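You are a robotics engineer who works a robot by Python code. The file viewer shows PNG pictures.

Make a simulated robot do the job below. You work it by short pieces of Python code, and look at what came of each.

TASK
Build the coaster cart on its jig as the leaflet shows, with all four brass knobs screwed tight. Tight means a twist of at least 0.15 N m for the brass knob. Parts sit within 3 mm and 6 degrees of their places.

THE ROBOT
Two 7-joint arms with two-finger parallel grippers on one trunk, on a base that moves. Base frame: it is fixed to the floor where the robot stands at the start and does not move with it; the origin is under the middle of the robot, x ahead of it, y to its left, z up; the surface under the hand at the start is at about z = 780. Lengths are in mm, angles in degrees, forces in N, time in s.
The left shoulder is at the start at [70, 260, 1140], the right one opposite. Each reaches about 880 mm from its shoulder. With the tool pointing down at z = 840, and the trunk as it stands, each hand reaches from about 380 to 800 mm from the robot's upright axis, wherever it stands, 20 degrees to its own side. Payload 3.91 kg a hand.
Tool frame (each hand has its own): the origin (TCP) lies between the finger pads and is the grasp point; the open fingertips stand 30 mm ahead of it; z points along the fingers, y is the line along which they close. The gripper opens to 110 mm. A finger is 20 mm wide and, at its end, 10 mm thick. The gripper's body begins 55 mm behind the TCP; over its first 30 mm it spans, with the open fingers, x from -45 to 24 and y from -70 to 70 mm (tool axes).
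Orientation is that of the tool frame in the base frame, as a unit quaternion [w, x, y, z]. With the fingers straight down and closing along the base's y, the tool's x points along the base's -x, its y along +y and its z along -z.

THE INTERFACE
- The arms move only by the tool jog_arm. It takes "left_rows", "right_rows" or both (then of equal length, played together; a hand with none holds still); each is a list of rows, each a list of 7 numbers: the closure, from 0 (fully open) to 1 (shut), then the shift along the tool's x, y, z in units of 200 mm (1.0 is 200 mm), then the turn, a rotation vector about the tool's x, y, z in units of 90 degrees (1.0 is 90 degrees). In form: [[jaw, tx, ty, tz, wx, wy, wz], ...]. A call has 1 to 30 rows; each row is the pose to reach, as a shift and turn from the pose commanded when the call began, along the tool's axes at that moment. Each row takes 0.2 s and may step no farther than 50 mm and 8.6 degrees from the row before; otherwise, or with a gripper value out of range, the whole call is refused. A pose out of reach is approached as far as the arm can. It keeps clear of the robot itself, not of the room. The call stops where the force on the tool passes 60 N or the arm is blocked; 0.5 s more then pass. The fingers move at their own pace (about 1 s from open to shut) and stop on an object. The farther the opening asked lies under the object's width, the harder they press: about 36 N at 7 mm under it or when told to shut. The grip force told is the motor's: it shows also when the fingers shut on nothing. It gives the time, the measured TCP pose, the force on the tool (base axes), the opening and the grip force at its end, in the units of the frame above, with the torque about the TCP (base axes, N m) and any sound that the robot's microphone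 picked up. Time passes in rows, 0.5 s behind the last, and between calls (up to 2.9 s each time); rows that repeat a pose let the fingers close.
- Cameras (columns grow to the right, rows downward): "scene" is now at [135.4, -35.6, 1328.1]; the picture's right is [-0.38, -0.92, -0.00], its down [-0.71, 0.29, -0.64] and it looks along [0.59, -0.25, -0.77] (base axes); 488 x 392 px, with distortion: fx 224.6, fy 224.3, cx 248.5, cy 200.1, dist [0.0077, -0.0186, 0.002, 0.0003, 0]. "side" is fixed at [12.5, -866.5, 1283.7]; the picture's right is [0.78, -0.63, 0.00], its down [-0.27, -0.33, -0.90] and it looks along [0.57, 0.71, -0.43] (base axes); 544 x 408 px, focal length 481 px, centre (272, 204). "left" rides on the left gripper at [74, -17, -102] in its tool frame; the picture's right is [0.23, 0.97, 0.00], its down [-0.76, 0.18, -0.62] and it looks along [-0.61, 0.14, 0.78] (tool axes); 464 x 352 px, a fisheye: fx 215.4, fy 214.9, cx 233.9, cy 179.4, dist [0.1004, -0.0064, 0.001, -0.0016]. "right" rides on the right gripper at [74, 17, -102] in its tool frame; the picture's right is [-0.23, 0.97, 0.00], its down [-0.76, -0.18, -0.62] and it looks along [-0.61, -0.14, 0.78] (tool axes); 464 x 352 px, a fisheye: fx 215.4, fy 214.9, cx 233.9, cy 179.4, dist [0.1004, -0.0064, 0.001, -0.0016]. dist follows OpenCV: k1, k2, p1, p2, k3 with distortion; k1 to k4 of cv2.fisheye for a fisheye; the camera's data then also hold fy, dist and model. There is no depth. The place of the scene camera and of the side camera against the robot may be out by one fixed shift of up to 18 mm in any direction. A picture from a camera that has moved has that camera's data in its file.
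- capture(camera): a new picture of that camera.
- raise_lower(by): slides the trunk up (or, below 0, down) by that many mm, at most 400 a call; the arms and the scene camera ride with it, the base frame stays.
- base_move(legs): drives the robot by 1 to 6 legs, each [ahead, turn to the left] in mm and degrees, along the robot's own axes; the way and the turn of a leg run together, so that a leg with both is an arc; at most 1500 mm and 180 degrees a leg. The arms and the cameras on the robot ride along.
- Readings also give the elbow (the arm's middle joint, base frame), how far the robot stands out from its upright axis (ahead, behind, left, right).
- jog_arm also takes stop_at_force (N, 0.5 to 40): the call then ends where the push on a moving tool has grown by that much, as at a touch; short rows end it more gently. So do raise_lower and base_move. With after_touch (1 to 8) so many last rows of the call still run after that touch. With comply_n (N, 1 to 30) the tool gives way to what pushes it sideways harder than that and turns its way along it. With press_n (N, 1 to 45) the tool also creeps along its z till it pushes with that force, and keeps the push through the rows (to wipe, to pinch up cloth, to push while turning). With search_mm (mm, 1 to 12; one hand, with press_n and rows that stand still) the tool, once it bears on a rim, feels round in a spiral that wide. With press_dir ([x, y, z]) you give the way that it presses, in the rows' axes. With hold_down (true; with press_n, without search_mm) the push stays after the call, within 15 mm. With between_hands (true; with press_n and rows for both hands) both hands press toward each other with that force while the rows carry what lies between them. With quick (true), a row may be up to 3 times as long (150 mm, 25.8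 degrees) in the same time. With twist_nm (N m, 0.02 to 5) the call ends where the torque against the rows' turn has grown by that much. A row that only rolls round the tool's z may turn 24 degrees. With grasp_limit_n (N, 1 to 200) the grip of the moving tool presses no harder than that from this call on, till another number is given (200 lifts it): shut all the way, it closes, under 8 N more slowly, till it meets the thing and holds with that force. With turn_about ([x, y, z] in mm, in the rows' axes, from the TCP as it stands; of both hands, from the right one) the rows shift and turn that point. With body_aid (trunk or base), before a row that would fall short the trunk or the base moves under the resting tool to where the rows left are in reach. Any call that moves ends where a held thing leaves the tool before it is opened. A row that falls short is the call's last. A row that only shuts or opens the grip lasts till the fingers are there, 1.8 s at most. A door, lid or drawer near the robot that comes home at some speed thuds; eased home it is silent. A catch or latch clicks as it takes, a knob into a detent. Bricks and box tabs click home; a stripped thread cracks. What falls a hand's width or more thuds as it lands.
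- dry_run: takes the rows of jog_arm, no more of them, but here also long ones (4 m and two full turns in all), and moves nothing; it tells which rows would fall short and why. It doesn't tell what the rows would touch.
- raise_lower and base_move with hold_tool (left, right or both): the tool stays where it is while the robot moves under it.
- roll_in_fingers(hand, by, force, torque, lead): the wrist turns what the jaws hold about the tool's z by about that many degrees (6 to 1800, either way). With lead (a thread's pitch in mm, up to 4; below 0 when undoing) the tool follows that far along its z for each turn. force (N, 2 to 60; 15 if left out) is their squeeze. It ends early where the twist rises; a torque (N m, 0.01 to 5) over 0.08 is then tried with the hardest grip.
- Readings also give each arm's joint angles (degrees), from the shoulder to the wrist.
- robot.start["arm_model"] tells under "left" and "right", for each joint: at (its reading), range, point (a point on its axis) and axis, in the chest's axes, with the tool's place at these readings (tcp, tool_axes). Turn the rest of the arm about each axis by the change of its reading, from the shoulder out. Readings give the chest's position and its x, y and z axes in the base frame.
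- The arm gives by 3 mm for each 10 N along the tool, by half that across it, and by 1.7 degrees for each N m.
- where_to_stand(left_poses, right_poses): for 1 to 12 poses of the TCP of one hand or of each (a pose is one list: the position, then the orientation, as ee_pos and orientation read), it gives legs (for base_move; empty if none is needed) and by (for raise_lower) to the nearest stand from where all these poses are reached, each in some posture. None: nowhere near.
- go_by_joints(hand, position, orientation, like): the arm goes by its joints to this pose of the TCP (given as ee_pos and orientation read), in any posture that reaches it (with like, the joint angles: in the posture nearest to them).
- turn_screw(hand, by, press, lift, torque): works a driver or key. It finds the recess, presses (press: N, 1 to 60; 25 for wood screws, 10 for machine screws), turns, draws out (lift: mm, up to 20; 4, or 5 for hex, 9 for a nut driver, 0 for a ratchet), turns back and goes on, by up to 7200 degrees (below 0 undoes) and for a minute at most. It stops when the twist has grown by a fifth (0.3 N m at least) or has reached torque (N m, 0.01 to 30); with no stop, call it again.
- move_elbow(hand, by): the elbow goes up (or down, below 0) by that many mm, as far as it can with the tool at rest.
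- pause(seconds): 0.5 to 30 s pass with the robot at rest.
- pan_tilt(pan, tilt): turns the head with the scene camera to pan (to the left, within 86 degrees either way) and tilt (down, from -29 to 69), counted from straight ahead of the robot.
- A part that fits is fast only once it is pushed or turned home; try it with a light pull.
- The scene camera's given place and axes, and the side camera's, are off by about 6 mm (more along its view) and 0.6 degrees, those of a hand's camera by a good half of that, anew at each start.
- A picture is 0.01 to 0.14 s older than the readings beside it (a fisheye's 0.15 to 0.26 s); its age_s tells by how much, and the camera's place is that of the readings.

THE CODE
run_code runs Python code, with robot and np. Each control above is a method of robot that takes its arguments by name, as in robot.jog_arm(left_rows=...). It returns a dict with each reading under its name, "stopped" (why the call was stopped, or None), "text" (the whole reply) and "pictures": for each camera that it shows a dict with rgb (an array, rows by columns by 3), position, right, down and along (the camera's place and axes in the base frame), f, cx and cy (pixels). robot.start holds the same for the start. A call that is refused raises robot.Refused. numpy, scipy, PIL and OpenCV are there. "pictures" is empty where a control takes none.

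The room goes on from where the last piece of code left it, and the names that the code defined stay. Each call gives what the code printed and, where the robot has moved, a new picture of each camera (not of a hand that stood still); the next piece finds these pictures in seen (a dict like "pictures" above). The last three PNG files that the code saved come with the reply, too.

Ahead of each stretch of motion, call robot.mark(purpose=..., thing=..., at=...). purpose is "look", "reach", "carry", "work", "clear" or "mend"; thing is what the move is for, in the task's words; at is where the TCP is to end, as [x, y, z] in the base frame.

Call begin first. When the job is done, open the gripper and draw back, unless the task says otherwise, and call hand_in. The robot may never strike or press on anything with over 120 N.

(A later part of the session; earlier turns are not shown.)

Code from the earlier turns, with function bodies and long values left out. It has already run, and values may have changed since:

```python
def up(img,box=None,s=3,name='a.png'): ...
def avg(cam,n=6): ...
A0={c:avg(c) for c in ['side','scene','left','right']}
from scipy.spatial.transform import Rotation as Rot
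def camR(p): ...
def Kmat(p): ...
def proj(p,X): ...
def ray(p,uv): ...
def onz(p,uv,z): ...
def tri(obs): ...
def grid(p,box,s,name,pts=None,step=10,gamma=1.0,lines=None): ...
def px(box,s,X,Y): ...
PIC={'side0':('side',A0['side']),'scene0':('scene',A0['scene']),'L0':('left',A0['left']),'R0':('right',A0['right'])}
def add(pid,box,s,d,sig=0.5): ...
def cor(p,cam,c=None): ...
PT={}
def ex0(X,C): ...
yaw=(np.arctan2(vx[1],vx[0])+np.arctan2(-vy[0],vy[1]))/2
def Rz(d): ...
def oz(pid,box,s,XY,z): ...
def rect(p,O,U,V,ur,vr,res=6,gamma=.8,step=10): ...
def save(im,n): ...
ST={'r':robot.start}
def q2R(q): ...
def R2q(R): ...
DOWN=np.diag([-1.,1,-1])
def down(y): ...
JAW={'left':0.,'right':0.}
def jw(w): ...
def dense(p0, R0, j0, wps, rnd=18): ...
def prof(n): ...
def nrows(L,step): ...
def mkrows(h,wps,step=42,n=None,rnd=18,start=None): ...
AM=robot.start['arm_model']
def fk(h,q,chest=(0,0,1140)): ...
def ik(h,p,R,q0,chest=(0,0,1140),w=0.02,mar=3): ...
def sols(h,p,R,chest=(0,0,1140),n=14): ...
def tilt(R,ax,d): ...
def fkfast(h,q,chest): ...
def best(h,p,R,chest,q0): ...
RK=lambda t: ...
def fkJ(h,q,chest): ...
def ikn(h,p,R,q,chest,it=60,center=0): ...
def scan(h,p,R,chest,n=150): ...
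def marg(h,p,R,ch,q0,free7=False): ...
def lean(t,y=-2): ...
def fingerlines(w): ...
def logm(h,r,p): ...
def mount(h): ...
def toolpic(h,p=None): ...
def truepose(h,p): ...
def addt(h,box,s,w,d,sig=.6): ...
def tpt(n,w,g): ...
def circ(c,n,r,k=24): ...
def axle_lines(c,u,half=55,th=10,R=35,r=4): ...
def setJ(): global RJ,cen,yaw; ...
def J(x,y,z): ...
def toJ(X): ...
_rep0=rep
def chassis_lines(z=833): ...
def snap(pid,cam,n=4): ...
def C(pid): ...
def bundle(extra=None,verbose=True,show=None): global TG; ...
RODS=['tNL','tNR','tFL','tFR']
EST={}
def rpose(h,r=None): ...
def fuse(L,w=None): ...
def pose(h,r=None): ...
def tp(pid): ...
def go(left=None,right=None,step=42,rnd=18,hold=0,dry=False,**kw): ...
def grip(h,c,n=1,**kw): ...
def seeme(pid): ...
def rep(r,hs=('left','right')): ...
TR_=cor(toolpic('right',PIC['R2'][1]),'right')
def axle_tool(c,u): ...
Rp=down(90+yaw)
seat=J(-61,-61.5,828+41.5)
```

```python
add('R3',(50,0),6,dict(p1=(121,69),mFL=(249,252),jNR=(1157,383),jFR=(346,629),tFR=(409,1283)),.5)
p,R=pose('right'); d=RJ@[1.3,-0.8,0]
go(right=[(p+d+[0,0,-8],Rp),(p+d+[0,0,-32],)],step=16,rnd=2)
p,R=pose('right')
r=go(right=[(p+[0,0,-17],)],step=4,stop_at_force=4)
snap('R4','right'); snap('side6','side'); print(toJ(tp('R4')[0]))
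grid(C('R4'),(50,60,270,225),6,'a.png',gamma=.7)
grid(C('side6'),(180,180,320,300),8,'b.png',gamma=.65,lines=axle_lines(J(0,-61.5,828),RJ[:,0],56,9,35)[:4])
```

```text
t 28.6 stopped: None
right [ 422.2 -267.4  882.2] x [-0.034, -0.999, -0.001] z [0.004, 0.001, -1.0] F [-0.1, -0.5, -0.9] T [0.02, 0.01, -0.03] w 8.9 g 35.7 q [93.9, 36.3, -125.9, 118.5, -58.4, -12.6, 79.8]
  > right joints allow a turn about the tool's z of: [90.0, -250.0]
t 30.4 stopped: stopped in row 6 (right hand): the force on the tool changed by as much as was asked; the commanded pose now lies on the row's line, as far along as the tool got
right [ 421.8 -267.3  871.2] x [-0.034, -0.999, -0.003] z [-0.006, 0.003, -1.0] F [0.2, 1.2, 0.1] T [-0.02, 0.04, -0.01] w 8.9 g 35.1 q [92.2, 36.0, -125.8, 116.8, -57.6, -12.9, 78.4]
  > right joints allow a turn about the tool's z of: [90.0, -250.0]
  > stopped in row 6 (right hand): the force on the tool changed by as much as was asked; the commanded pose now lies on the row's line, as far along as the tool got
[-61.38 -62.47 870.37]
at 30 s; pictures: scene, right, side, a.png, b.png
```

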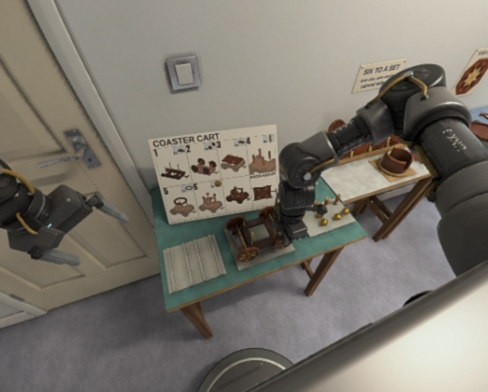

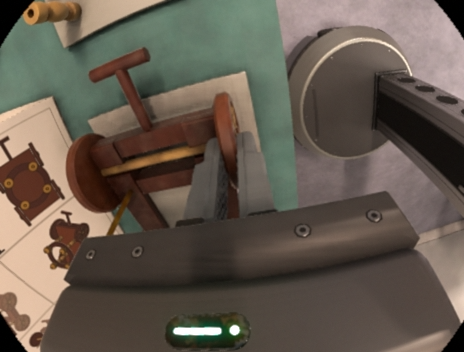

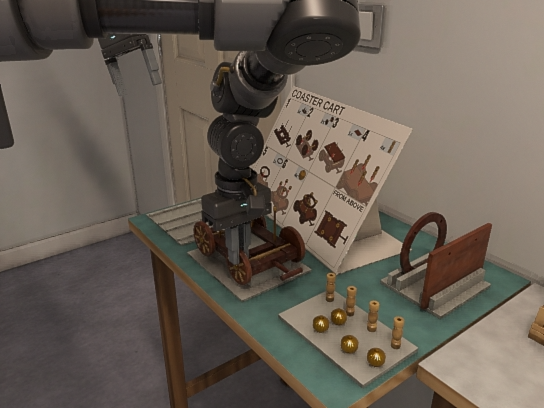

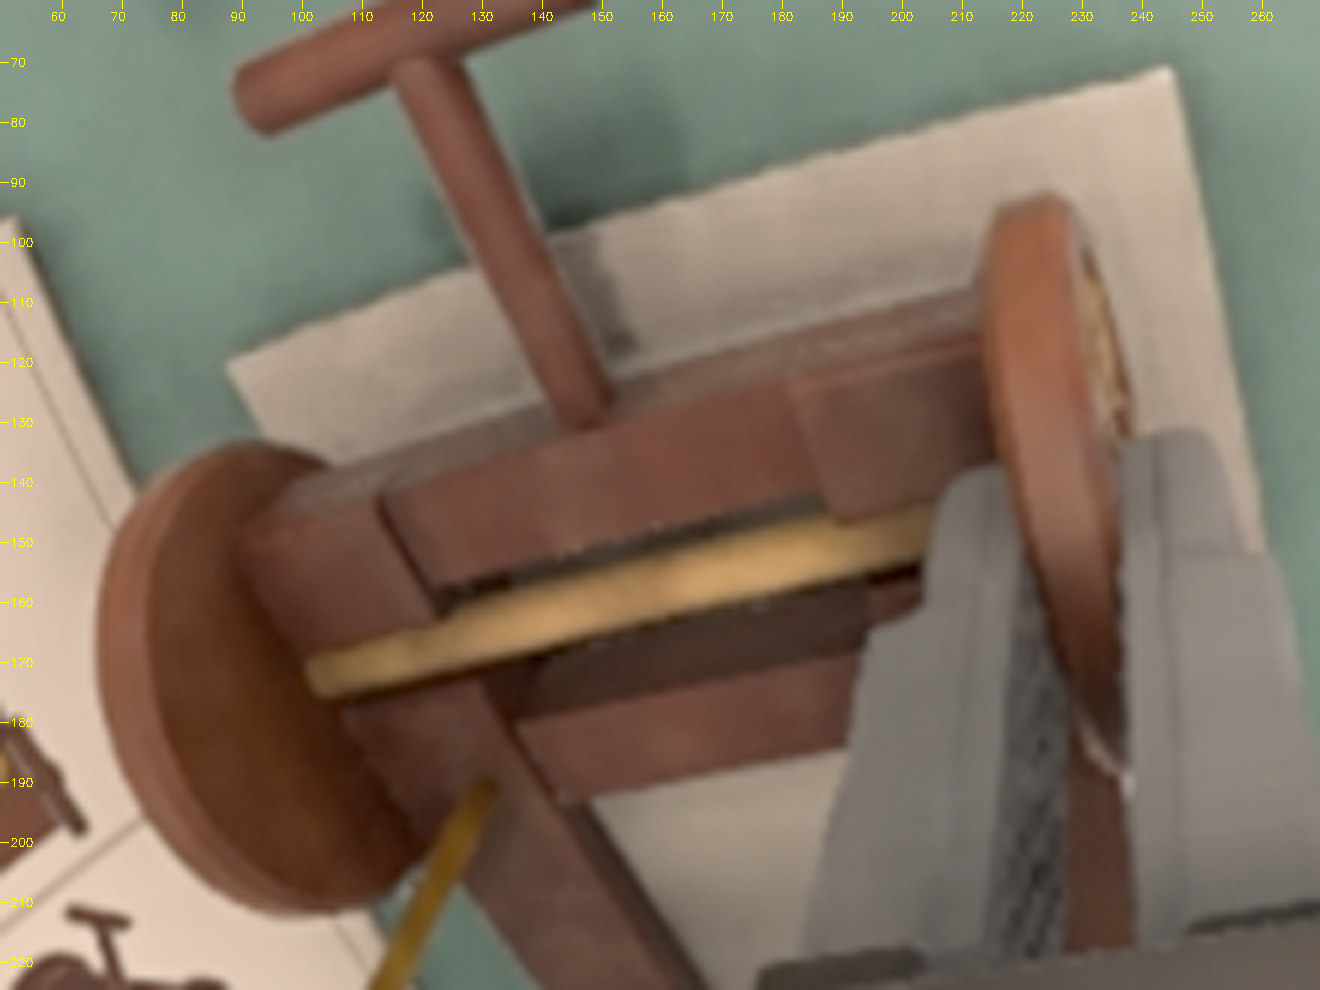

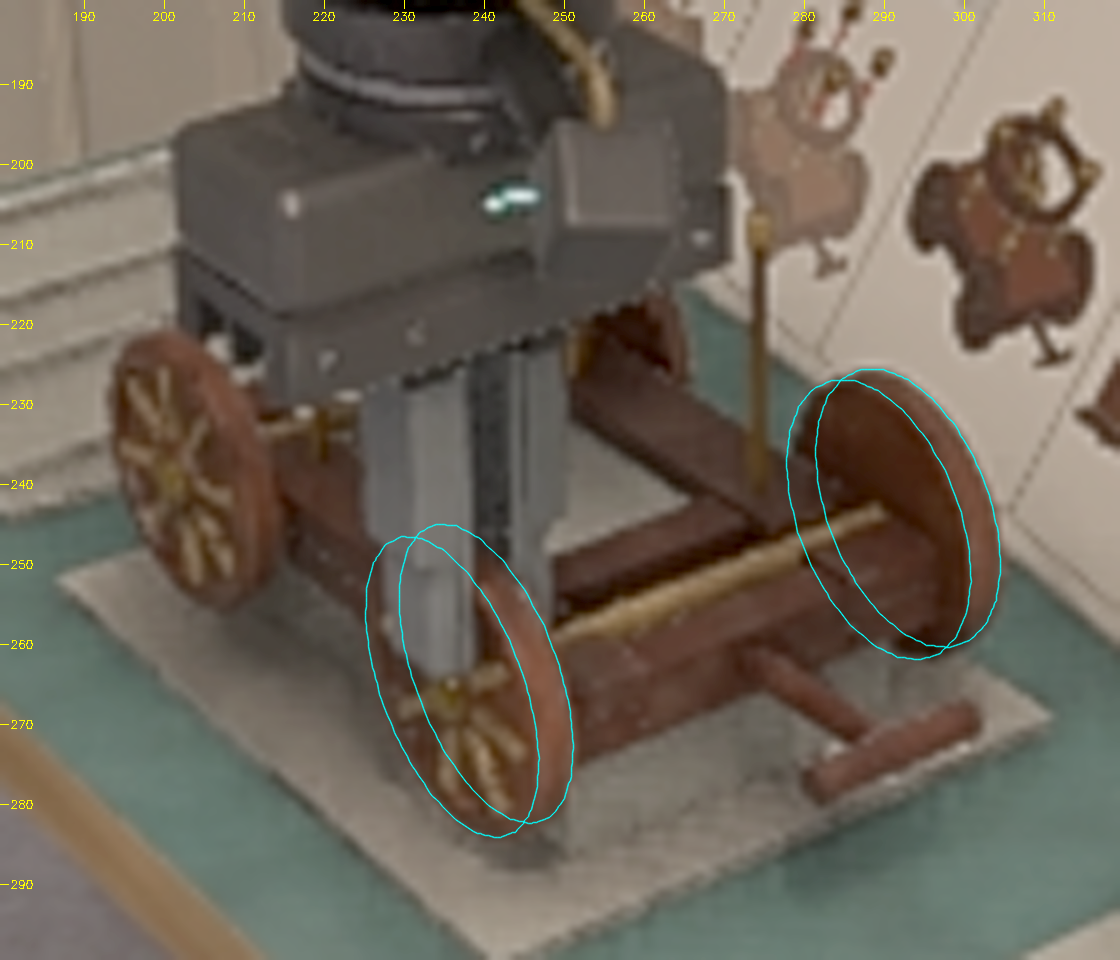

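```python
from scipy.spatial import cKDTree
add('R4',(50,60),6,dict(jNR=(1170,67),jFR=(227,366),bFR=(487,787)),.5)
add('R4',(0,0),1,dict(),.5)
bundle(ex0,show=RODS+['dN','dF','dh1','dh2','rNL','rNR','p1','p2','p3','p4','k1','k2','k3','k4']); setJ()
def boxpts(lo,hi,d=4):
    g=[np.linspace(a,b,max(2,int((b-a)/d)+1)) for a,b in zip(lo,hi)]; X=np.stack(np.meshgrid(*g,indexing='ij'),-1).reshape(-1,3)
    m=np.any((X==np.array(lo,float))|(X==np.array(hi,float)),1); return X[m]
def cylpts(c,n,r,h,d=3):
    n=np.array(n,float); return np.concatenate([circ(np.array(c)+n*s,n,rr,max(6,int(6.3*rr/d))) for s in np.linspace(-h/2,h/2,max(2,int(h/d)+1)) for rr in (np.linspace(0.1,r,max(2,int(r/d)+1)) if abs(abs(s)-h/2)<1e-6 else [r])])
def tf(X,p,R): return np.array(X)@np.array(R).T+np.array(p)
OB={}
lb,lr,lt=[tri([(C(a),px(b,s,*q)) for a,b,s,q in obs])[0] for obs in ([('side0',(140,165),8,(810,222)),('scene0',(145,105),6,(80,583))],[('side0',(270,205),6,(403,415)),('scene0',(145,105),6,(840,462))],[('side0',(235,95),7,(1243,237)),('scene0',(130,70),4,(598,60))])]
print(lb,lr,lt)
OB['leaflet']=np.array([lr+(lb-lr)*a+(lt-lr)*b for a in np.linspace(0,1,90) for b in np.linspace(0,1,60)])
OB['table']=tf(boxpts([0,-680,779],[480,0,779.5],8),[379,116,0],Rz(-2.1))
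OB['table2']=tf(boxpts([0,-500,779],[350,0,780],10),[490,-595,0],Rz(-2.1))
OB['chassis']=tf(boxpts([-54,-85,785],[54,85,833],3),J(0,0,0),RJ)
OB['rods']=np.concatenate([cylpts(J(a*37.9,b*37.9,869),[0,0,1],2.6,72,2) for a in (-1,1) for b in (-1,1)])
OB['wheels']=np.concatenate([cylpts(J(a*60.5,b*61.3,828.5),RJ[:,0],35,9) for a in (-1,1) for b in (-1,1)])
OB['posts']=np.concatenate([cylpts(PT['p%d'%i]-[0,0,25],[0,0,1],7.5,50) for i in (1,2,3,4)])
OB['knobs']=np.concatenate([cylpts(PT['k%d'%i],[0,0,1],13,26) for i in (1,2,3,4)])
RD=Rz(-2.4); ringc=np.array([704,-442,847.5])
OB['ring']=np.concatenate([circ(ringc+RD[:,1]*s,RD[:,1],r,120) for s in (-4,4) for r in (45,53,61)])
OB['rack']=tf(boxpts([-75,-24,780],[75,100,808],5),[700,-521,0],RD)
def handpts(h,w):
    sy=17 if h=='right' else -17
    L=[boxpts([-10,w/2,5],[10,w/2+10,30],3),boxpts([-10,-w/2-10,5],[10,-w/2,30],3),boxpts([-12,w/2,-55],[12,w/2+19,5],4),boxpts([-12,-w/2-19,-55],[12,-w/2,5],4),
       boxpts([-45,-68,-115],[28,68,-55],6),boxpts([52,sy-24,-128],[100,sy+24,-78],6),cylpts([0,0,-175],[0,0,1],52,120,8)]
    return np.concatenate(L)
def clearance(h,wps,w=None,held=None,skip=(),start=None,rnd=18,j0=None):
    p0,R0=start or pose(h); t,P,Q,Jw=dense(p0,R0,JAW[h] if j0 is None else j0,wps,rnd); out={}
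    T={k:cKDTree(v) for k,v in OB.items() if k not in skip}
    for i in list(range(0,len(t),6))+[len(t)-1]:
        R=Rot.from_quat(Q[i]).as_matrix()
        for nm,X in (('hand',handpts(h,w if w is not None else 110*(1-Jw[i]))),('held',held)):
            if X is None: continue
            Y=tf(X,P[i],R)
            for k,tr_ in T.items():
                d=tr_.query(Y,distance_upper_bound=45)[0].min()
                if d<out.get((nm,k),(45,))[0]: out[(nm,k)]=(round(d,1),round(t[i]/t[-1],2))
    print({a+'-'+b:(float(v[0]),float(v[1])) for (a,b),v in out.items()})
def jointpath(h,wps,q0,start=None,rnd=18,ch=None):
    p0,R0=start or pose(h); t,P,Q,Jw=dense(p0,R0,0,wps,rnd); q=np.array(q0,float); rg=np.array(AM[h]['range']); ch=np.array(ch if ch is not None else ST['r']['chest position'])
    for n,i in enumerate(np.linspace(0,len(t)-1,25).astype(int)):
        q,e,el=ikn(h,P[i],Rot.from_quat(Q[i]).as_matrix(),q,ch,12,center=10)
        if n%3==0: print('  ',P[i].round(0),q.round(0),'err %.1f m %.0f'%(e,np.minimum(q-rg[:,0],rg[:,1]-q).min()),el.round(0))
    return q
TL=28.
dk=(PT['dN']+PT['dF'])/2; dk[2]=894.5   # middle of the top edge
Rg=RD@tilt(DOWN,[0,1,0],-TL)
gd=dk+RD[:,0]*2.5-Rg[:,2]*4        # fingertips 26 mm past the top edge
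deckW=tf(boxpts([-83.5,-4,-106],[83.5,4,0],4),dk,RD); deckT=(deckW-gd)@Rg
Rh=Rz(yaw+TL)@np.array([[0,-1,0],[0,0,-1],[1,0,0]],float).T
cT=Rg.T@(dk-[0,0,53]-gd)
def deckpose(z): return J(0,0,z)-Rh@cT
print(gd,cT,deckpose(915))
p,R=pose('right')
w1=[(p+[0,0,75],R,jw(24)),([470,-400,985],down(50)),(gd-Rg[:,2]*130,Rg,jw(36)),(gd-Rg[:,2]*60,)]
clearance('right',w1,j0=jw(20)); go(right=w1,dry=True)
w2=[(gd+[0,0,45],Rg),([545,-505,990],),([440,-330,975],Rot.from_matrix([Rg,Rh]).mean([.3,.7]).as_matrix()),(deckpose(945),Rh),(deckpose(918),)]
clearance('right',w2,8,deckT,start=(gd,Rg),rnd=12)
q=jointpath('right',w1,ST['r']['right_joint angles']); q=jointpath('right',w2,q,start=(gd,Rg),rnd=12)
clearance('right',[(deckpose(856),)],8,deckT,start=(deckpose(918),Rh))
```

```text
rms 0.42566929098012424
[('side0', 'bFR', [0.2, -1.1]), ('L0', 'h1', [1.4, -0.0]), ('L0', 'h2', [1.3, -0.3]), ('left', 'G+', [-0.3, 1.5])]
{'side': array([ 2.27, -8.54, -3.48, -0.2 ,  0.15,  0.21]), 'scene': array([-8.07,  0.18, -9.89,  0.02,  0.06,  0.04]), 'left': array([ 3.67, -1.96,  5.8 , -0.34,  0.26,  0.11]), 'right': array([1.09, 1.32, 2.61, 0.28, 0.13, 0.11])} [ 23.29  46.23 -64.13  25.37 -64.13   1.23   9.46  30.  ]
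{'L2': [-0.45, -0.14, -0.06, -0.01, -0.03, 0.0], 'L3': [0.21, 0.28, -0.25, -0.01, 0.01, -0.01], 'R1': [-0.27, 0.18, 0.15, -0.03, -0.01, -0.02], 'R3': [0.18, -0.38, 0.17, 0.01, 0.01, 0.01], 'R4': [-0.39, 0.18, -0.13, -0.01, -0.03, -0.01]}
tNL [ 447.5 -168.1  905.8] 5
tNR [ 444.6 -243.7  905.5] 4
tFL [ 523.1 -170.6  905.9] 4
tFR [ 520.7 -246.4  905.7] 6
p1 [ 516.9 -402.1  837.2] 5
p2 [ 515.2 -450.1  837.2] 4
p3 [ 513.6 -498.4  837.2] 3
p4 [ 511.8 -546.2  837.2] 3
k1 [ 484.7 -453.6  799. ] 3
k2 [ 450.2 -448.3  799. ] 4
k3 [ 451.3 -507.9  799. ] 4
k4 [ 460.5 -550.7  799. ] 3
rNL [ 631.5 -418.9  786.8] 3
rNR [ 626.2 -548.1  786.7] 3
dN [ 620.7 -517.1  893.3] 4
dF [ 786.4 -524.5  894.9] 2
dh1 [ 671.5 -520.   875.8] 2
dh2 [ 749.2 -522.3  875.5] 2
[ 483.99 -207.18  905.74] -1.9758724206600657 75.91159167226968 75.73530871129232
[663.35  65.55 784.86] [ 588.87 -350.36  782.34] [ 735.66 -375.11 1044.24]
[ 704.17 -520.82  898.03] [27.09 -0.   49.62] [ 427.51 -204.61  915.  ]
{'hand-chassis': (8.2, 0.0), 'hand-rods': (9.9, 0.0), 'hand-wheels': (5.1, 0.0)}
21 every row is in reach
{'hand-ring': (37.6, 0.0), 'held-table': (9.0, 0.0), 'held-rack': (0.4, 0.0), 'held-posts': (25.0, 0.15), 'held-ring': (37.6, 0.39), 'hand-rods': (12.2, 1.0), 'held-rods': (9.0, 1.0), 'hand-wheels': (27.0, 1.0), 'hand-chassis': (41.6, 1.0)}
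   [ 422. -267.  871.] [  91.   37. -123.  117.  -60.  -13.   78.] err 0.0 m 24 [ 388. -467. 1256.]
   [ 425. -277.  946.] [ 101.   40. -122.  123.  -65.   -5.   84.] err 0.0 m 19 [ 374. -481. 1315.]
   [ 444. -328.  964.] [ 105.   47. -123.  119.  -66.   -1.   88.] err 0.0 m 18 [ 343. -517. 1326.]
   [ 463. -382.  980.] [ 108.   52. -124.  113.  -68.    3.   92.] err 0.0 m 16 [ 315. -542. 1331.]
   [ 499. -420.  990.] [ 108.   56. -122.  105.  -67.    3.   96.] err 0.0 m 17 [ 296. -558. 1327.]
   [ 544. -450.  997.] [ 106.   59. -118.   97.  -64.    1.  100.] err 0.0 m 20 [ 286. -567. 1315.]
   [ 589. -481. 1004.] [ 102.   59. -113.   89.  -59.   -1.  105.] err 0.0 m 25 [ 285. -570. 1303.]
   [ 633. -511. 1010.] [  98.   59. -108.   80.  -55.   -4.  111.] err 0.0 m 29 [ 291. -566. 1290.]
   [ 676. -520.  951.] [  87.   52. -105.   65.  -47.   -3.  108.] err 0.0 m 37 [ 327. -538. 1250.]
   [ 704. -521.  898.] [  80.   44. -105.   49.  -41.    3.  103.] err 0.0 m 42 [ 358. -499. 1212.]
   [ 635. -514.  963.] [  87.   59. -100.   79.  -51.   -9.  110.] err 0.0 m 33 [ 290. -567. 1252.]
   [ 541. -498.  989.] [ 89.  73. -99. 106. -55. -20. 117.] err 0.0 m 29 [ 211. -611. 1263.]
   [ 518. -461.  986.] [ 82.  77. -99. 120. -42. -40. 101.] err 0.0 m 24 [ 185. -620. 1248.]
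   [ 496. -424.  983.] [ 65.  79. -99. 129.  -3. -53.  59.] err 0.0 m 15 [ 158. -625. 1224.]
   [ 474. -386.  980.] [ 41.  74. -96. 133.  50. -47.  -0.] err 0.0 m 11 [ 156. -613. 1166.]
   [ 452. -349.  977.] [ 22.  69. -85. 132.  61. -30. -29.] err 0.0 m 12 [ 135. -600. 1118.]
   [ 435. -282.  963.] [ 11.  60. -76. 129.  56. -15. -50.] err 0.0 m 15 [ 118. -573. 1063.]
   [ 428. -205.  918.] [  6.  49. -72. 120.  47.  -4. -65.] err 0.0 m 24 [ 110. -525. 1003.]
{'hand-chassis': (0.4, 1.0), 'hand-rods': (12.2, 1.0), 'hand-wheels': (8.1, 1.0), 'held-rods': (1.3, 1.0), 'held-wheels': (3.0, 0.87), 'hand-table': (8.6, 1.0), 'held-chassis': (19.0, 1.0)}
at 30 s; pictures: scene, side
```

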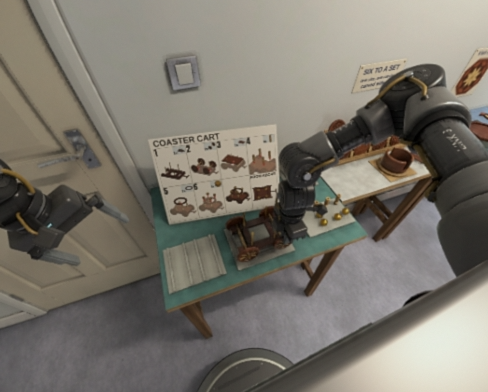

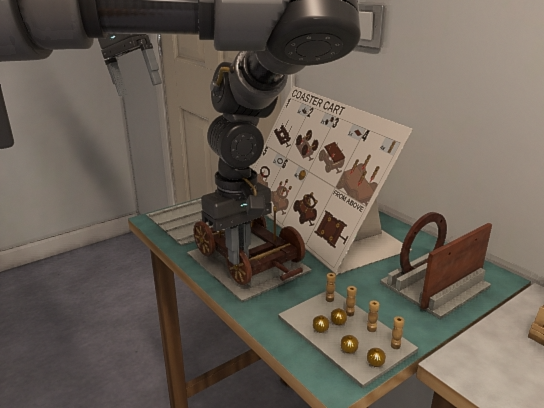

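```python
robot.mark(purpose='clear',thing='axle with wheels',at=list(p+[0,0,75]))
grip('right',jw(20))
robot.mark(purpose='reach',thing='deck',at=list(gd))
go(right=w1)
snap('R5','right',6); snap('side7','side',6)
def deck_lines(c,R,L=83.5,W=53,t=4,hole=37.85,hr=3):
    # R columns: long axis, width axis, normal
    out=[tf([[-L,-W,s],[L,-W,s],[L,W,s],[-L,W,s],[-L,-W,s]],c,R) for s in (-t,t)]
    return out
RDk=np.c_[RD[:,0],[0,0,1],-RD[:,1]]
grid(C('R5'),(130,20,350,230),6,'a.png',gamma=.7,lines=deck_lines(dk-[0,0,53],RDk))
grid(C('R5'),(130,20,350,230),6,'b.png',gamma=.7)
grid(C('side7'),(180,180,320,300),8,'c.png',gamma=.65,lines=axle_lines(J(0,-61.5,828),RJ[:,0],56,9,35)[:4]+axle_lines(J(0,61,828),RJ[:,0],56,9,35)[:4])
```

```text
t 31.1 stopped: None
right [ 422.  -267.4  871. ] x [-0.034, -0.999, -0.003] z [-0.006, 0.003, -1.0] F [0.4, -0.1, 0.1] T [-0.01, 0.0, 0.03] w 19.9 g 0.1 q [92.2, 36.0, -125.8, 116.8, -57.6, -12.9, 78.4]
  > right joints allow a turn about the tool's z of: [90.0, -250.0]
t 35.9 stopped: None
right [ 675.1 -521.1  950.7] x [-0.878, 0.04, -0.477] z [0.477, -0.021, -0.879] F [0.0, 0.0, -0.2] T [-0.04, 0.0, 0.0] w 36.1 g 0.1 q [93.6, 51.0, -118.6, 68.0, -40.4, 0.3, 114.3]
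  > right joints allow a turn about the tool's z of: [70.0, -300.0]
at 36 s; pictures: scene, right, side, a.png, b.png, c.png
```

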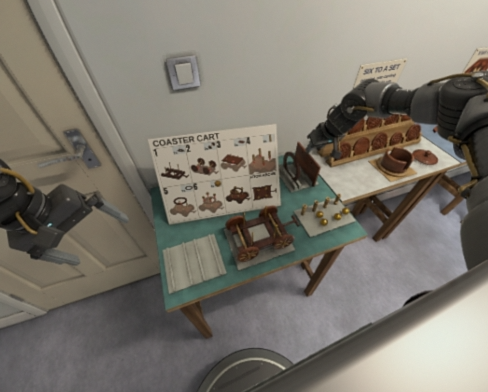

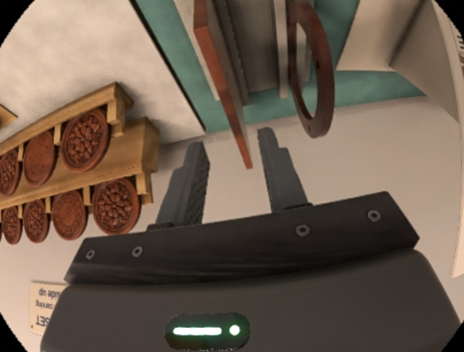

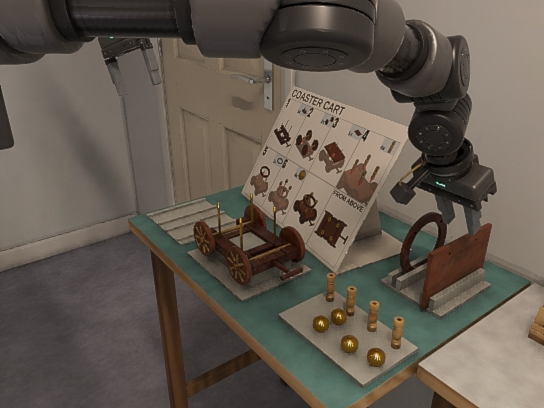

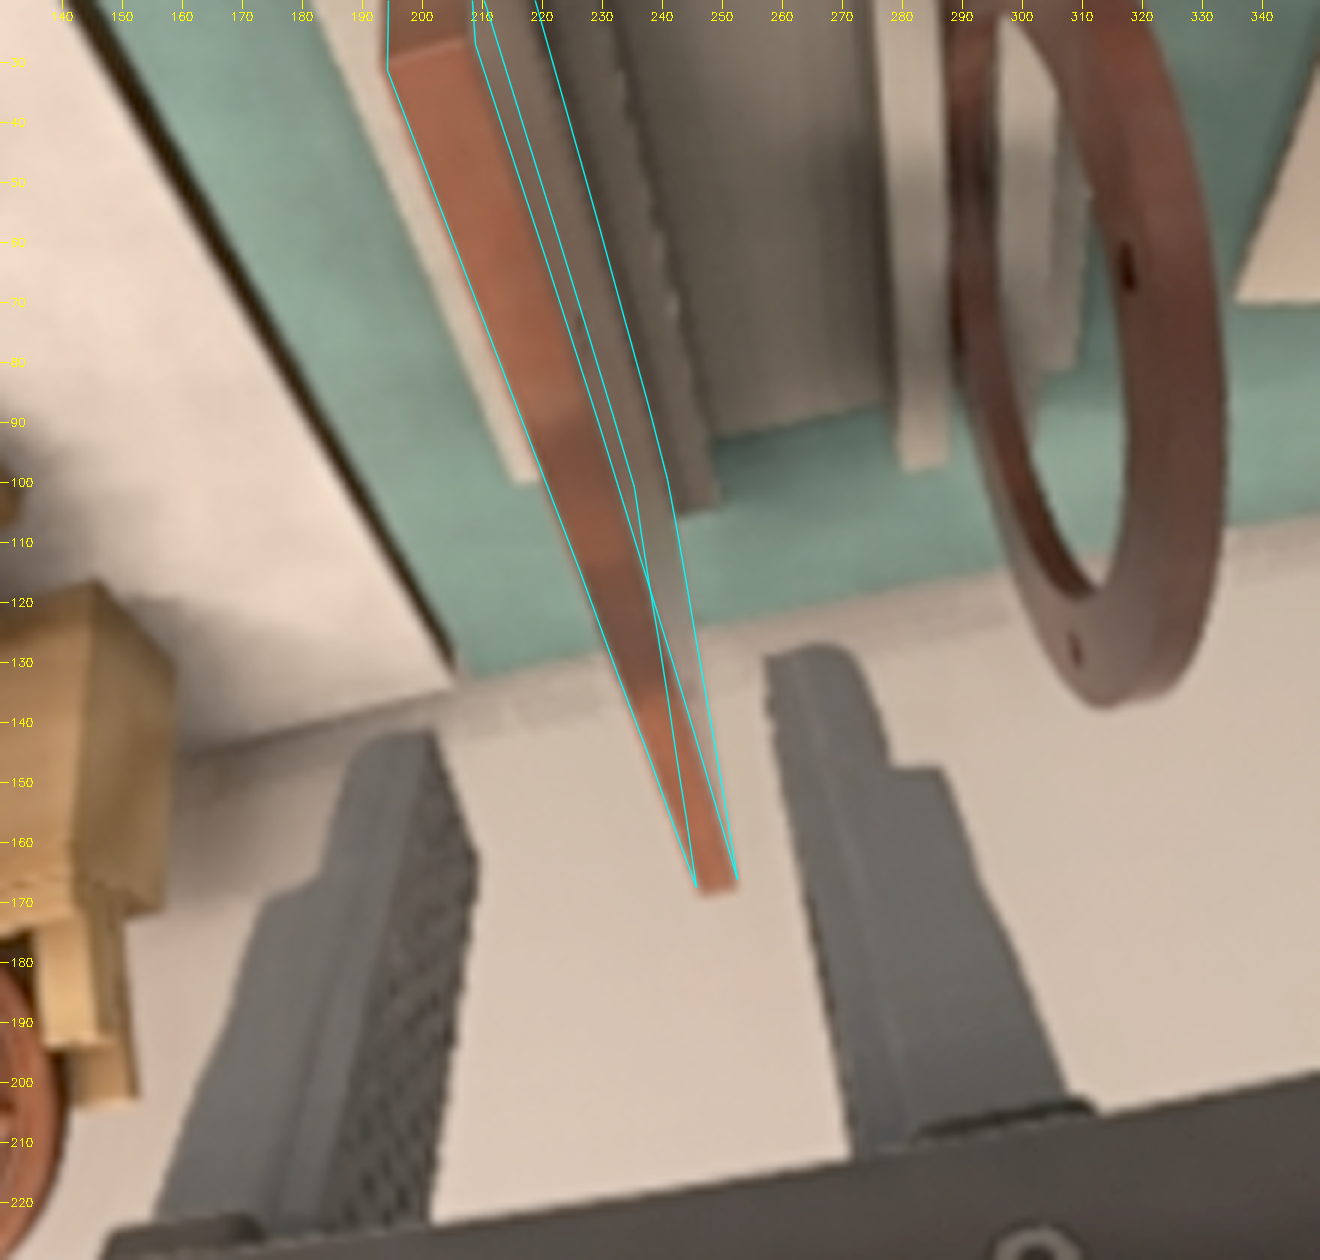

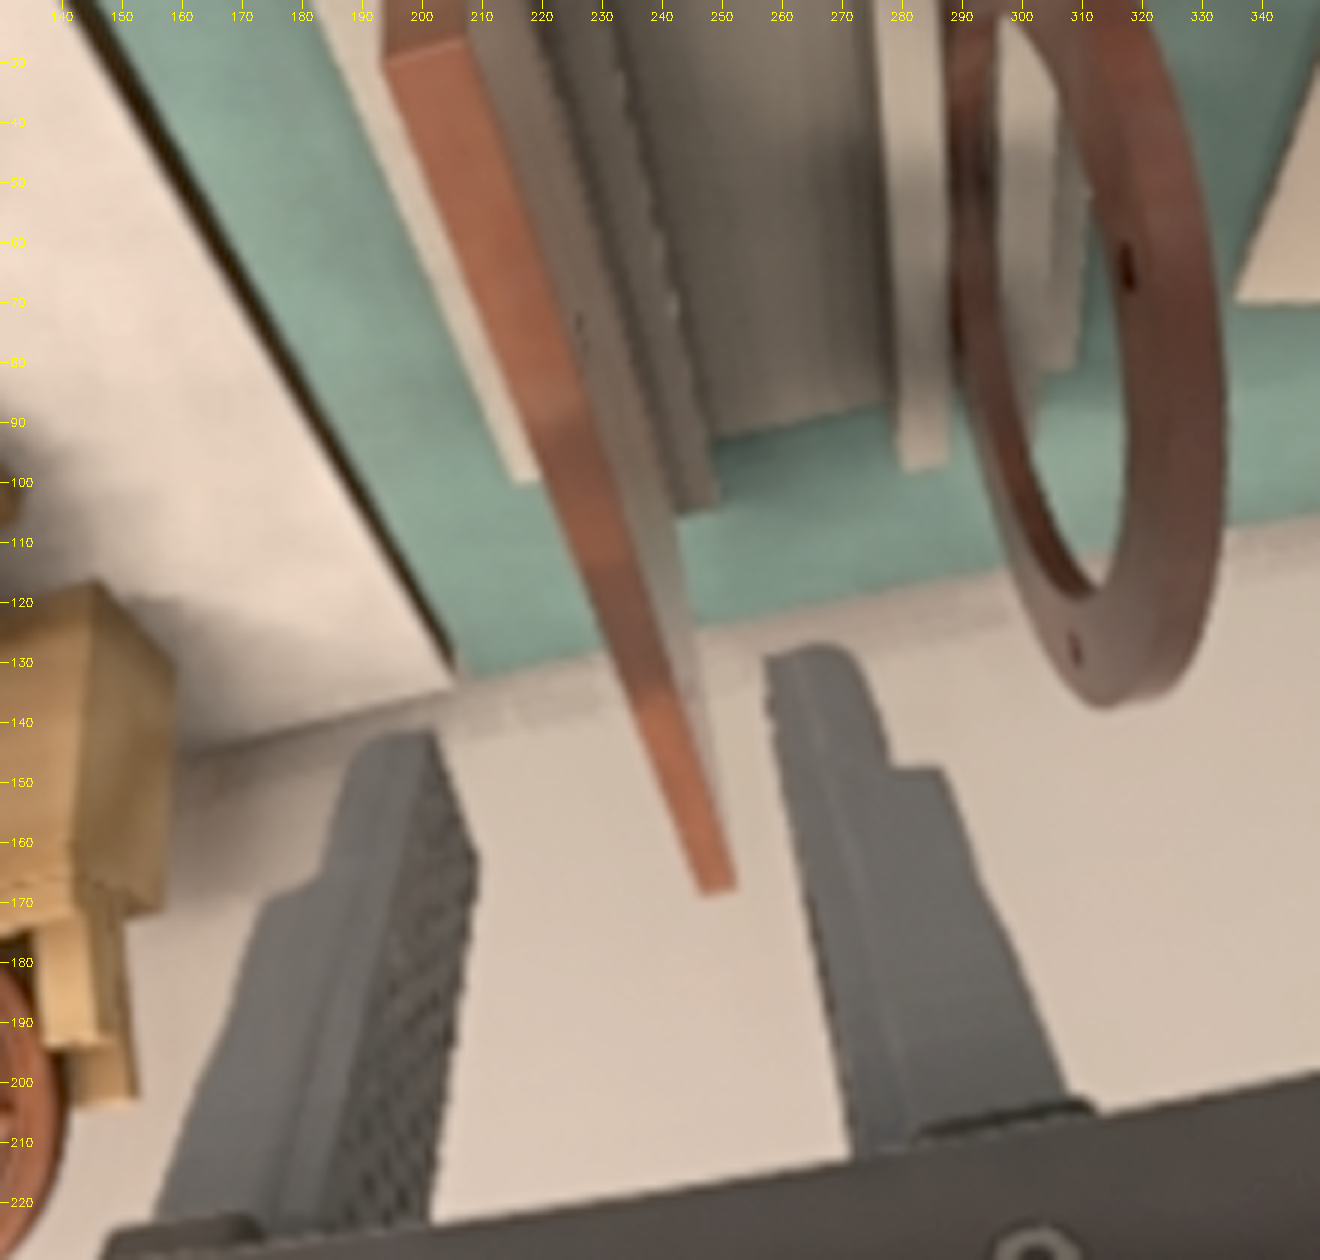

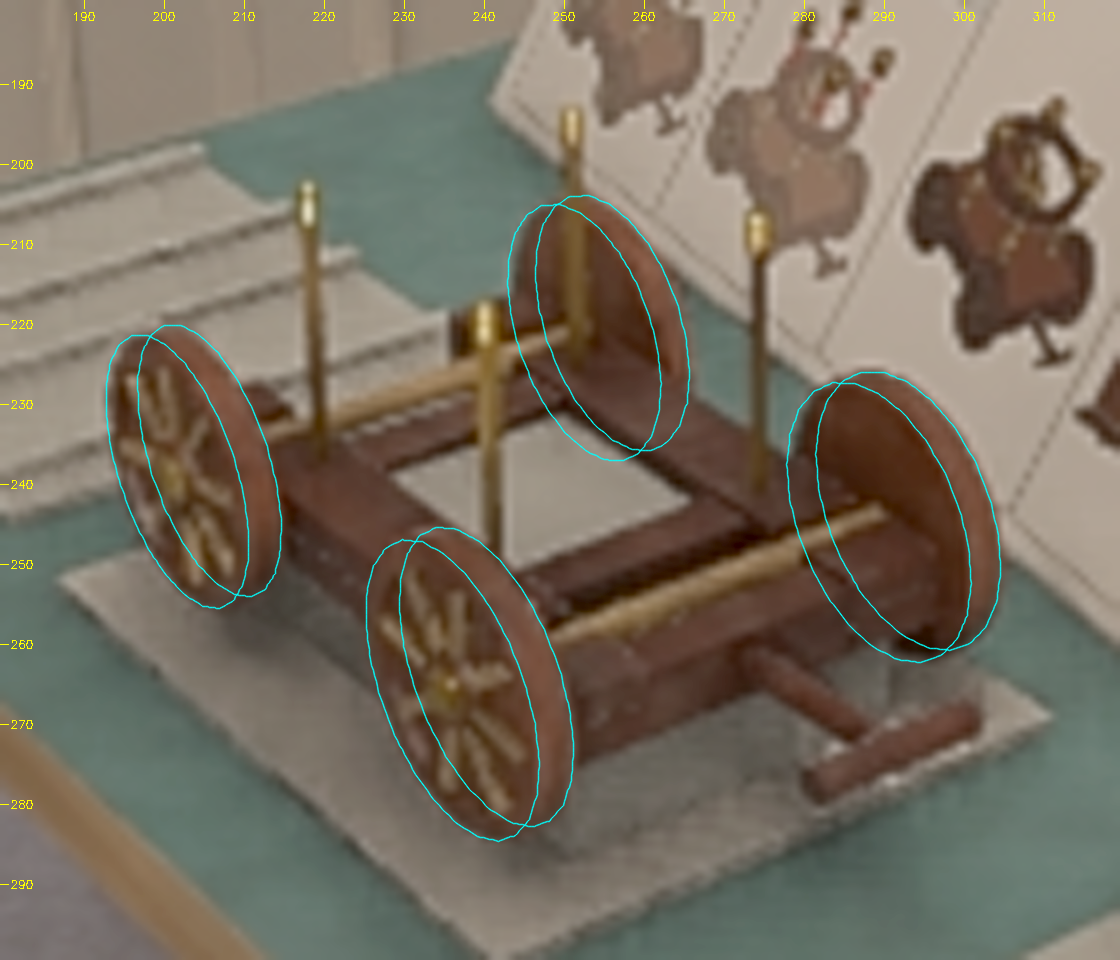

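```python
add('R5',(130,20),6,dict(dN=(425,53),dF=(718,892),rh1=(1128,268),rh2=(1076,650)),.5)
add('side0',(270,205),6,dict(rh1=(871,167),rh2=(1028,96)),.5)
addt('right',(130,20),6,36,{'F-':(434,732),'G-':(480,858),'F+':(764,657)})
bundle(ex0,show=RODS+['dN','dF','rh1','rh2']); setJ(); seeme('R5')
dd=PT['dF']-PT['dN']; yD=np.degrees(np.arctan2(dd[1],dd[0])); print(yD,np.linalg.norm(dd))
dk=(PT['dN']+PT['dF'])/2; RD=Rz(-2.4)
Rg=RD@tilt(DOWN,[0,1,0],-TL); gd=dk+RD[:,0]*3.5-Rg[:,2]*4; print(gd)
robot.mark(purpose='reach',thing='deck',at=list(gd))
go(right=[(gd-Rg[:,2]*36,Rg),(gd,)],step=22,rnd=5)
r=grip('right',1.0)
snap('R6','right',6)
TR_=cor(toolpic('right',PIC['R6'][1]),'right')
cT=Rg.T@(dk-[0,0,53]-gd); RT=Rg.T@np.c_[RD[:,0],[0,0,1],-RD[:,1]]
grid(TR_,(130,0,350,230),6,'a.png',gamma=.7,lines=deck_lines(cT,RT,L=84.5,t=3.75))
```

```text
rms 0.43115897456551505
[('L0', 'h1', [1.4, -0.0]), ('L0', 'h2', [1.3, -0.3]), ('left', 'G+', [-0.3, 1.3]), ('right', 'G+', [0.3, -1.2])]
{'side': array([ 0.97, -7.46, -3.44, -0.13,  0.22,  0.11]), 'scene': array([ -7.89,   1.06, -10.03,   0.1 ,   0.05,   0.06]), 'left': array([ 3.67, -1.86,  5.91, -0.32,  0.23,  0.12]), 'right': array([1.2 , 1.09, 2.75, 0.26, 0.11, 0.12])} [ 23.1   46.27 -64.06  25.39 -64.06   1.15   9.38  30.03]
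{'L3': [0.18, 0.2, -0.27, -0.0, 0.01, -0.01], 'R1': [-0.34, 0.18, 0.12, -0.03, -0.02, -0.02], 'R3': [0.15, -0.31, 0.08, 0.01, 0.01, 0.01], 'R4': [-0.43, 0.24, -0.19, -0.01, -0.03, -0.01], 'R5': [0.11, -0.23, 0.15, 0.02, -0.0, 0.0]}
tNL [ 447.5 -168.1  905.8] 5
tNR [ 444.6 -243.7  905.5] 4
tFL [ 523.  -170.7  905.9] 4
tFR [ 520.7 -246.5  905.7] 6
dN [ 619.9 -517.4  893.7] 5
dF [ 786.7 -524.2  895.8] 3
rh1 [ 668.4 -452.3  887.6] 2
rh2 [ 743.3 -455.4  888. ] 2
[ 483.93 -207.25  905.72] -1.9980598022654565 75.8776445494273 75.76046583345612
-2.345058740947357 166.93011432838804
[ 704.92 -520.86  898.3 ]
t 37.1 stopped: None
right [ 702.7 -520.2  897.9] x [-0.884, 0.037, -0.466] z [0.466, -0.015, -0.885] F [0.4, 0.6, -0.2] T [-0.01, -0.01, -0.03] w 36.1 g 0.0 q [85.0, 43.3, -117.7, 52.1, -35.4, 6.7, 111.2]
  > right joints allow a turn about the tool's z of: [340.0, -300.0]
t 37.8 stopped: None
right [ 703.  -519.9  897.5] x [-0.885, 0.032, -0.464] z [0.464, -0.02, -0.886] F [-0.1, 0.3, -0.5] T [0.04, 0.07, 0.02] w 7.5 g 36.0 q [85.1, 43.0, -117.9, 52.0, -35.7, 6.5, 111.1]
  > right joints allow a turn about the tool's z of: [340.0, -300.0]
at 38 s; pictures: scene, right, side, a.png
```

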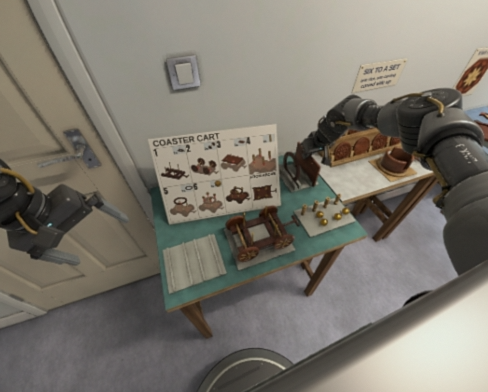

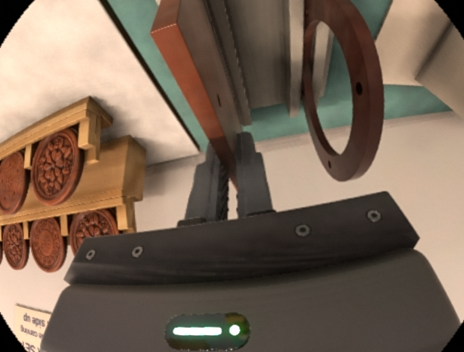

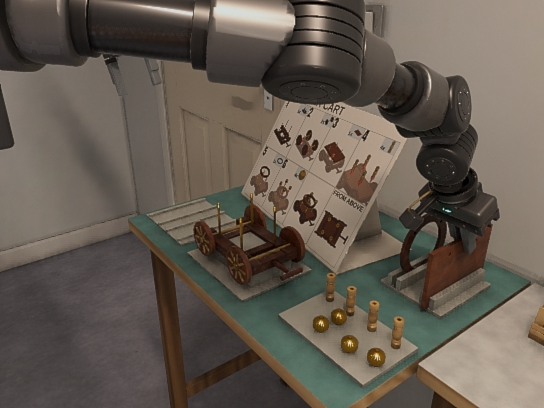

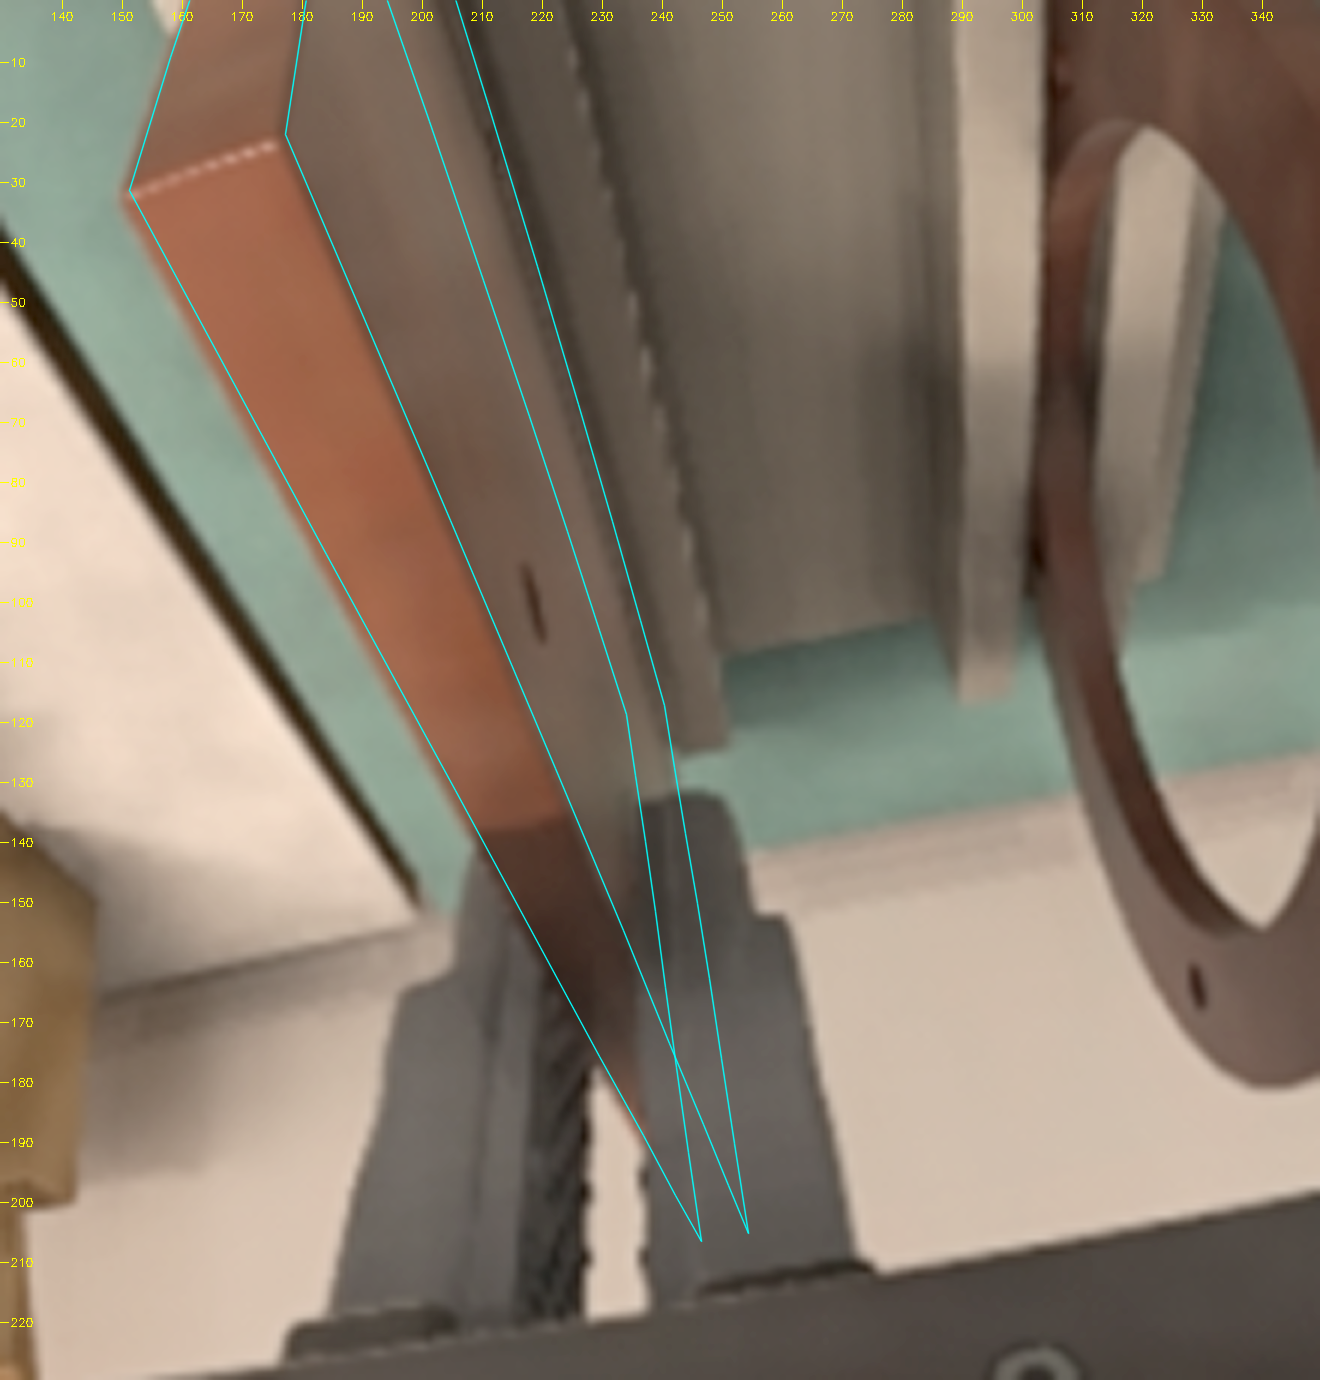

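```python
add('R6',(0,0),1,dict(),.5)
Ro=RJ@tilt(down(90),[1,0,0],-35); po=J(-10,45,982)
def campose(h,p,R):
    q=cor(toolpic(h),h); q=dict(q); M=camR(q); q['position']=p+R@q['position']; q['right'],q['down'],q['along']=M@R.T; return q
cp=campose('left',po,Ro); print(cp['position'],cp['along'])
hol=[J(a*37.9,b*37.9,914) for a in (-1,1) for b in (-1,1)]
print(proj(cp,hol))
im=PIC['L4'][1]['rgb']; cp['rgb']=A0['left']['rgb']; grid(cp,(0,0,464,352),2,'a.png',pts=hol,step=40)
Rh=Rz(yaw+TL)@np.array([[0,-1,0],[0,0,-1],[1,0,0]],float).T
wl=[([475,-20,1050],Rot.from_matrix([pose('left')[1],Ro]).mean([.4,.6]).as_matrix()),(po,Ro)]
gd=pose('right')[0]
w2=[(gd+[0,0,48],Rg),([560,-505,990],),([450,-430,975],Rot.from_matrix([Rg,Rh]).mean([.3,.7]).as_matrix()),([430,-365,940],Rh)]
clearance('right',w2,8,deckT,rnd=10); clearance('left',wl)
go(left=wl,right=w2,rnd=10,dry=True)
go(right=w2+[(deckpose(920)+[0,-50,0],),(deckpose(918),),(deckpose(862),)],rnd=10,step=60,dry=True)
```

```text
[ 489.17 -165.93 1102.37] [-0.14  0.06 -0.99]
[[266.3   86.74]
 [251.6  167.25]
 [184.32  68.77]
 [166.7  151.52]]
{'hand-ring': (37.9, 0.0), 'held-table': (8.8, 0.0), 'held-rack': (0.5, 0.01), 'held-posts': (28.4, 0.16), 'held-ring': (44.7, 0.47)}
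{}
25 every row is in reach
22 every row is in reach
at 38 s; pictures: scene, side, a.png
```

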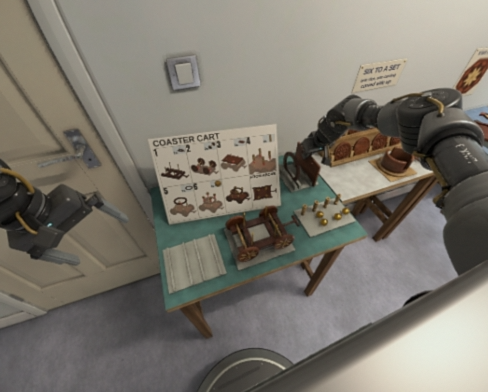

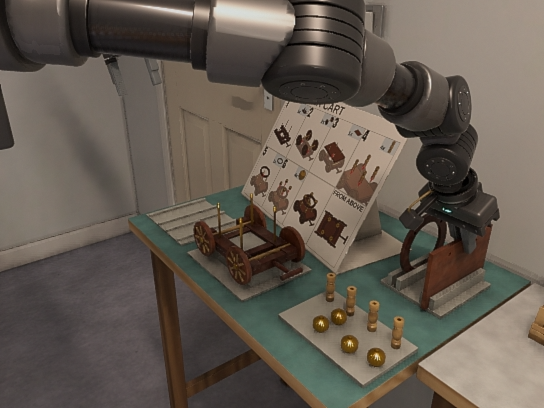

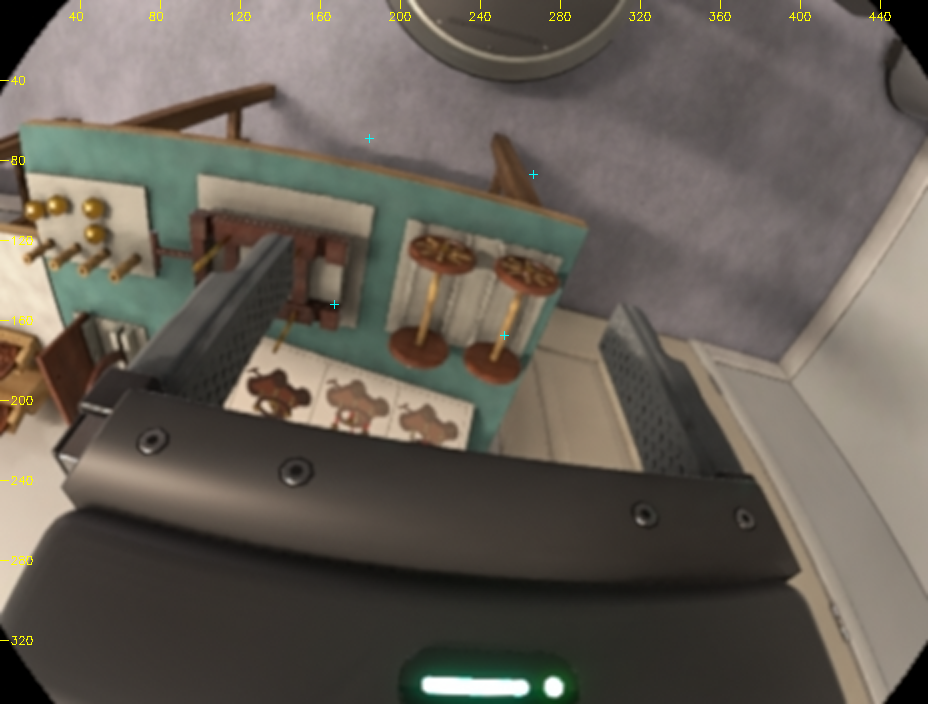

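```python
po=J(-6,32,978)
wl=[([475,-20,1050],Rot.from_matrix([pose('left')[1],Ro]).mean([.4,.6]).as_matrix()),(po,Ro)]
w2=[(gd+[0,0,52],Rg),([570,-507,996],),([450,-430,975],Rot.from_matrix([Rg,Rh]).mean([.3,.7]).as_matrix()),([430,-365,935],Rh)]
robot.mark(purpose='carry',thing='deck',at=list(deckpose(862)))
go(left=wl,right=w2,rnd=10,step=37)
snap('L5','left',6); snap('R7','right',4)
grid(C('L5'),(130,0,320,220),6,'a.png',gamma=.75,pts=[PT[k] for k in RODS])
TR_=cor(toolpic('right',PIC['R7'][1]),'right')
grid(TR_,(130,0,350,230),5,'b.png',gamma=.7,lines=deck_lines(cT,RT,L=84.5,t=3.75))
```

```text
t 44.0 stopped: None
left [ 480.2 -174.4  978. ] x [-0.032, -0.817, 0.576] z [-0.021, -0.575, -0.818] F [0.9, -0.1, 0.8] T [0.0, -0.01, -0.02] w 110.1 g 0.0 q [93.4, -5.2, -111.4, 85.6, -33.2, 4.6, -88.0]
right [ 428.9 -365.3  933.4] x [0.439, -0.899, 0.0] z [0.899, 0.439, 0.002] F [0.5, 0.5, -1.0] T [0.01, 0.04, -0.01] w 7.4 g 35.6 q [38.9, 69.1, -116.7, 112.0, 69.5, 4.6, -37.4]
  > left joints allow a turn about the tool's z of: [110.0, -290.0]
  > right joints allow a turn about the tool's z of: [210.0, -130.0]
at 44 s; pictures: scene, right, left, side, a.png, b.png
```

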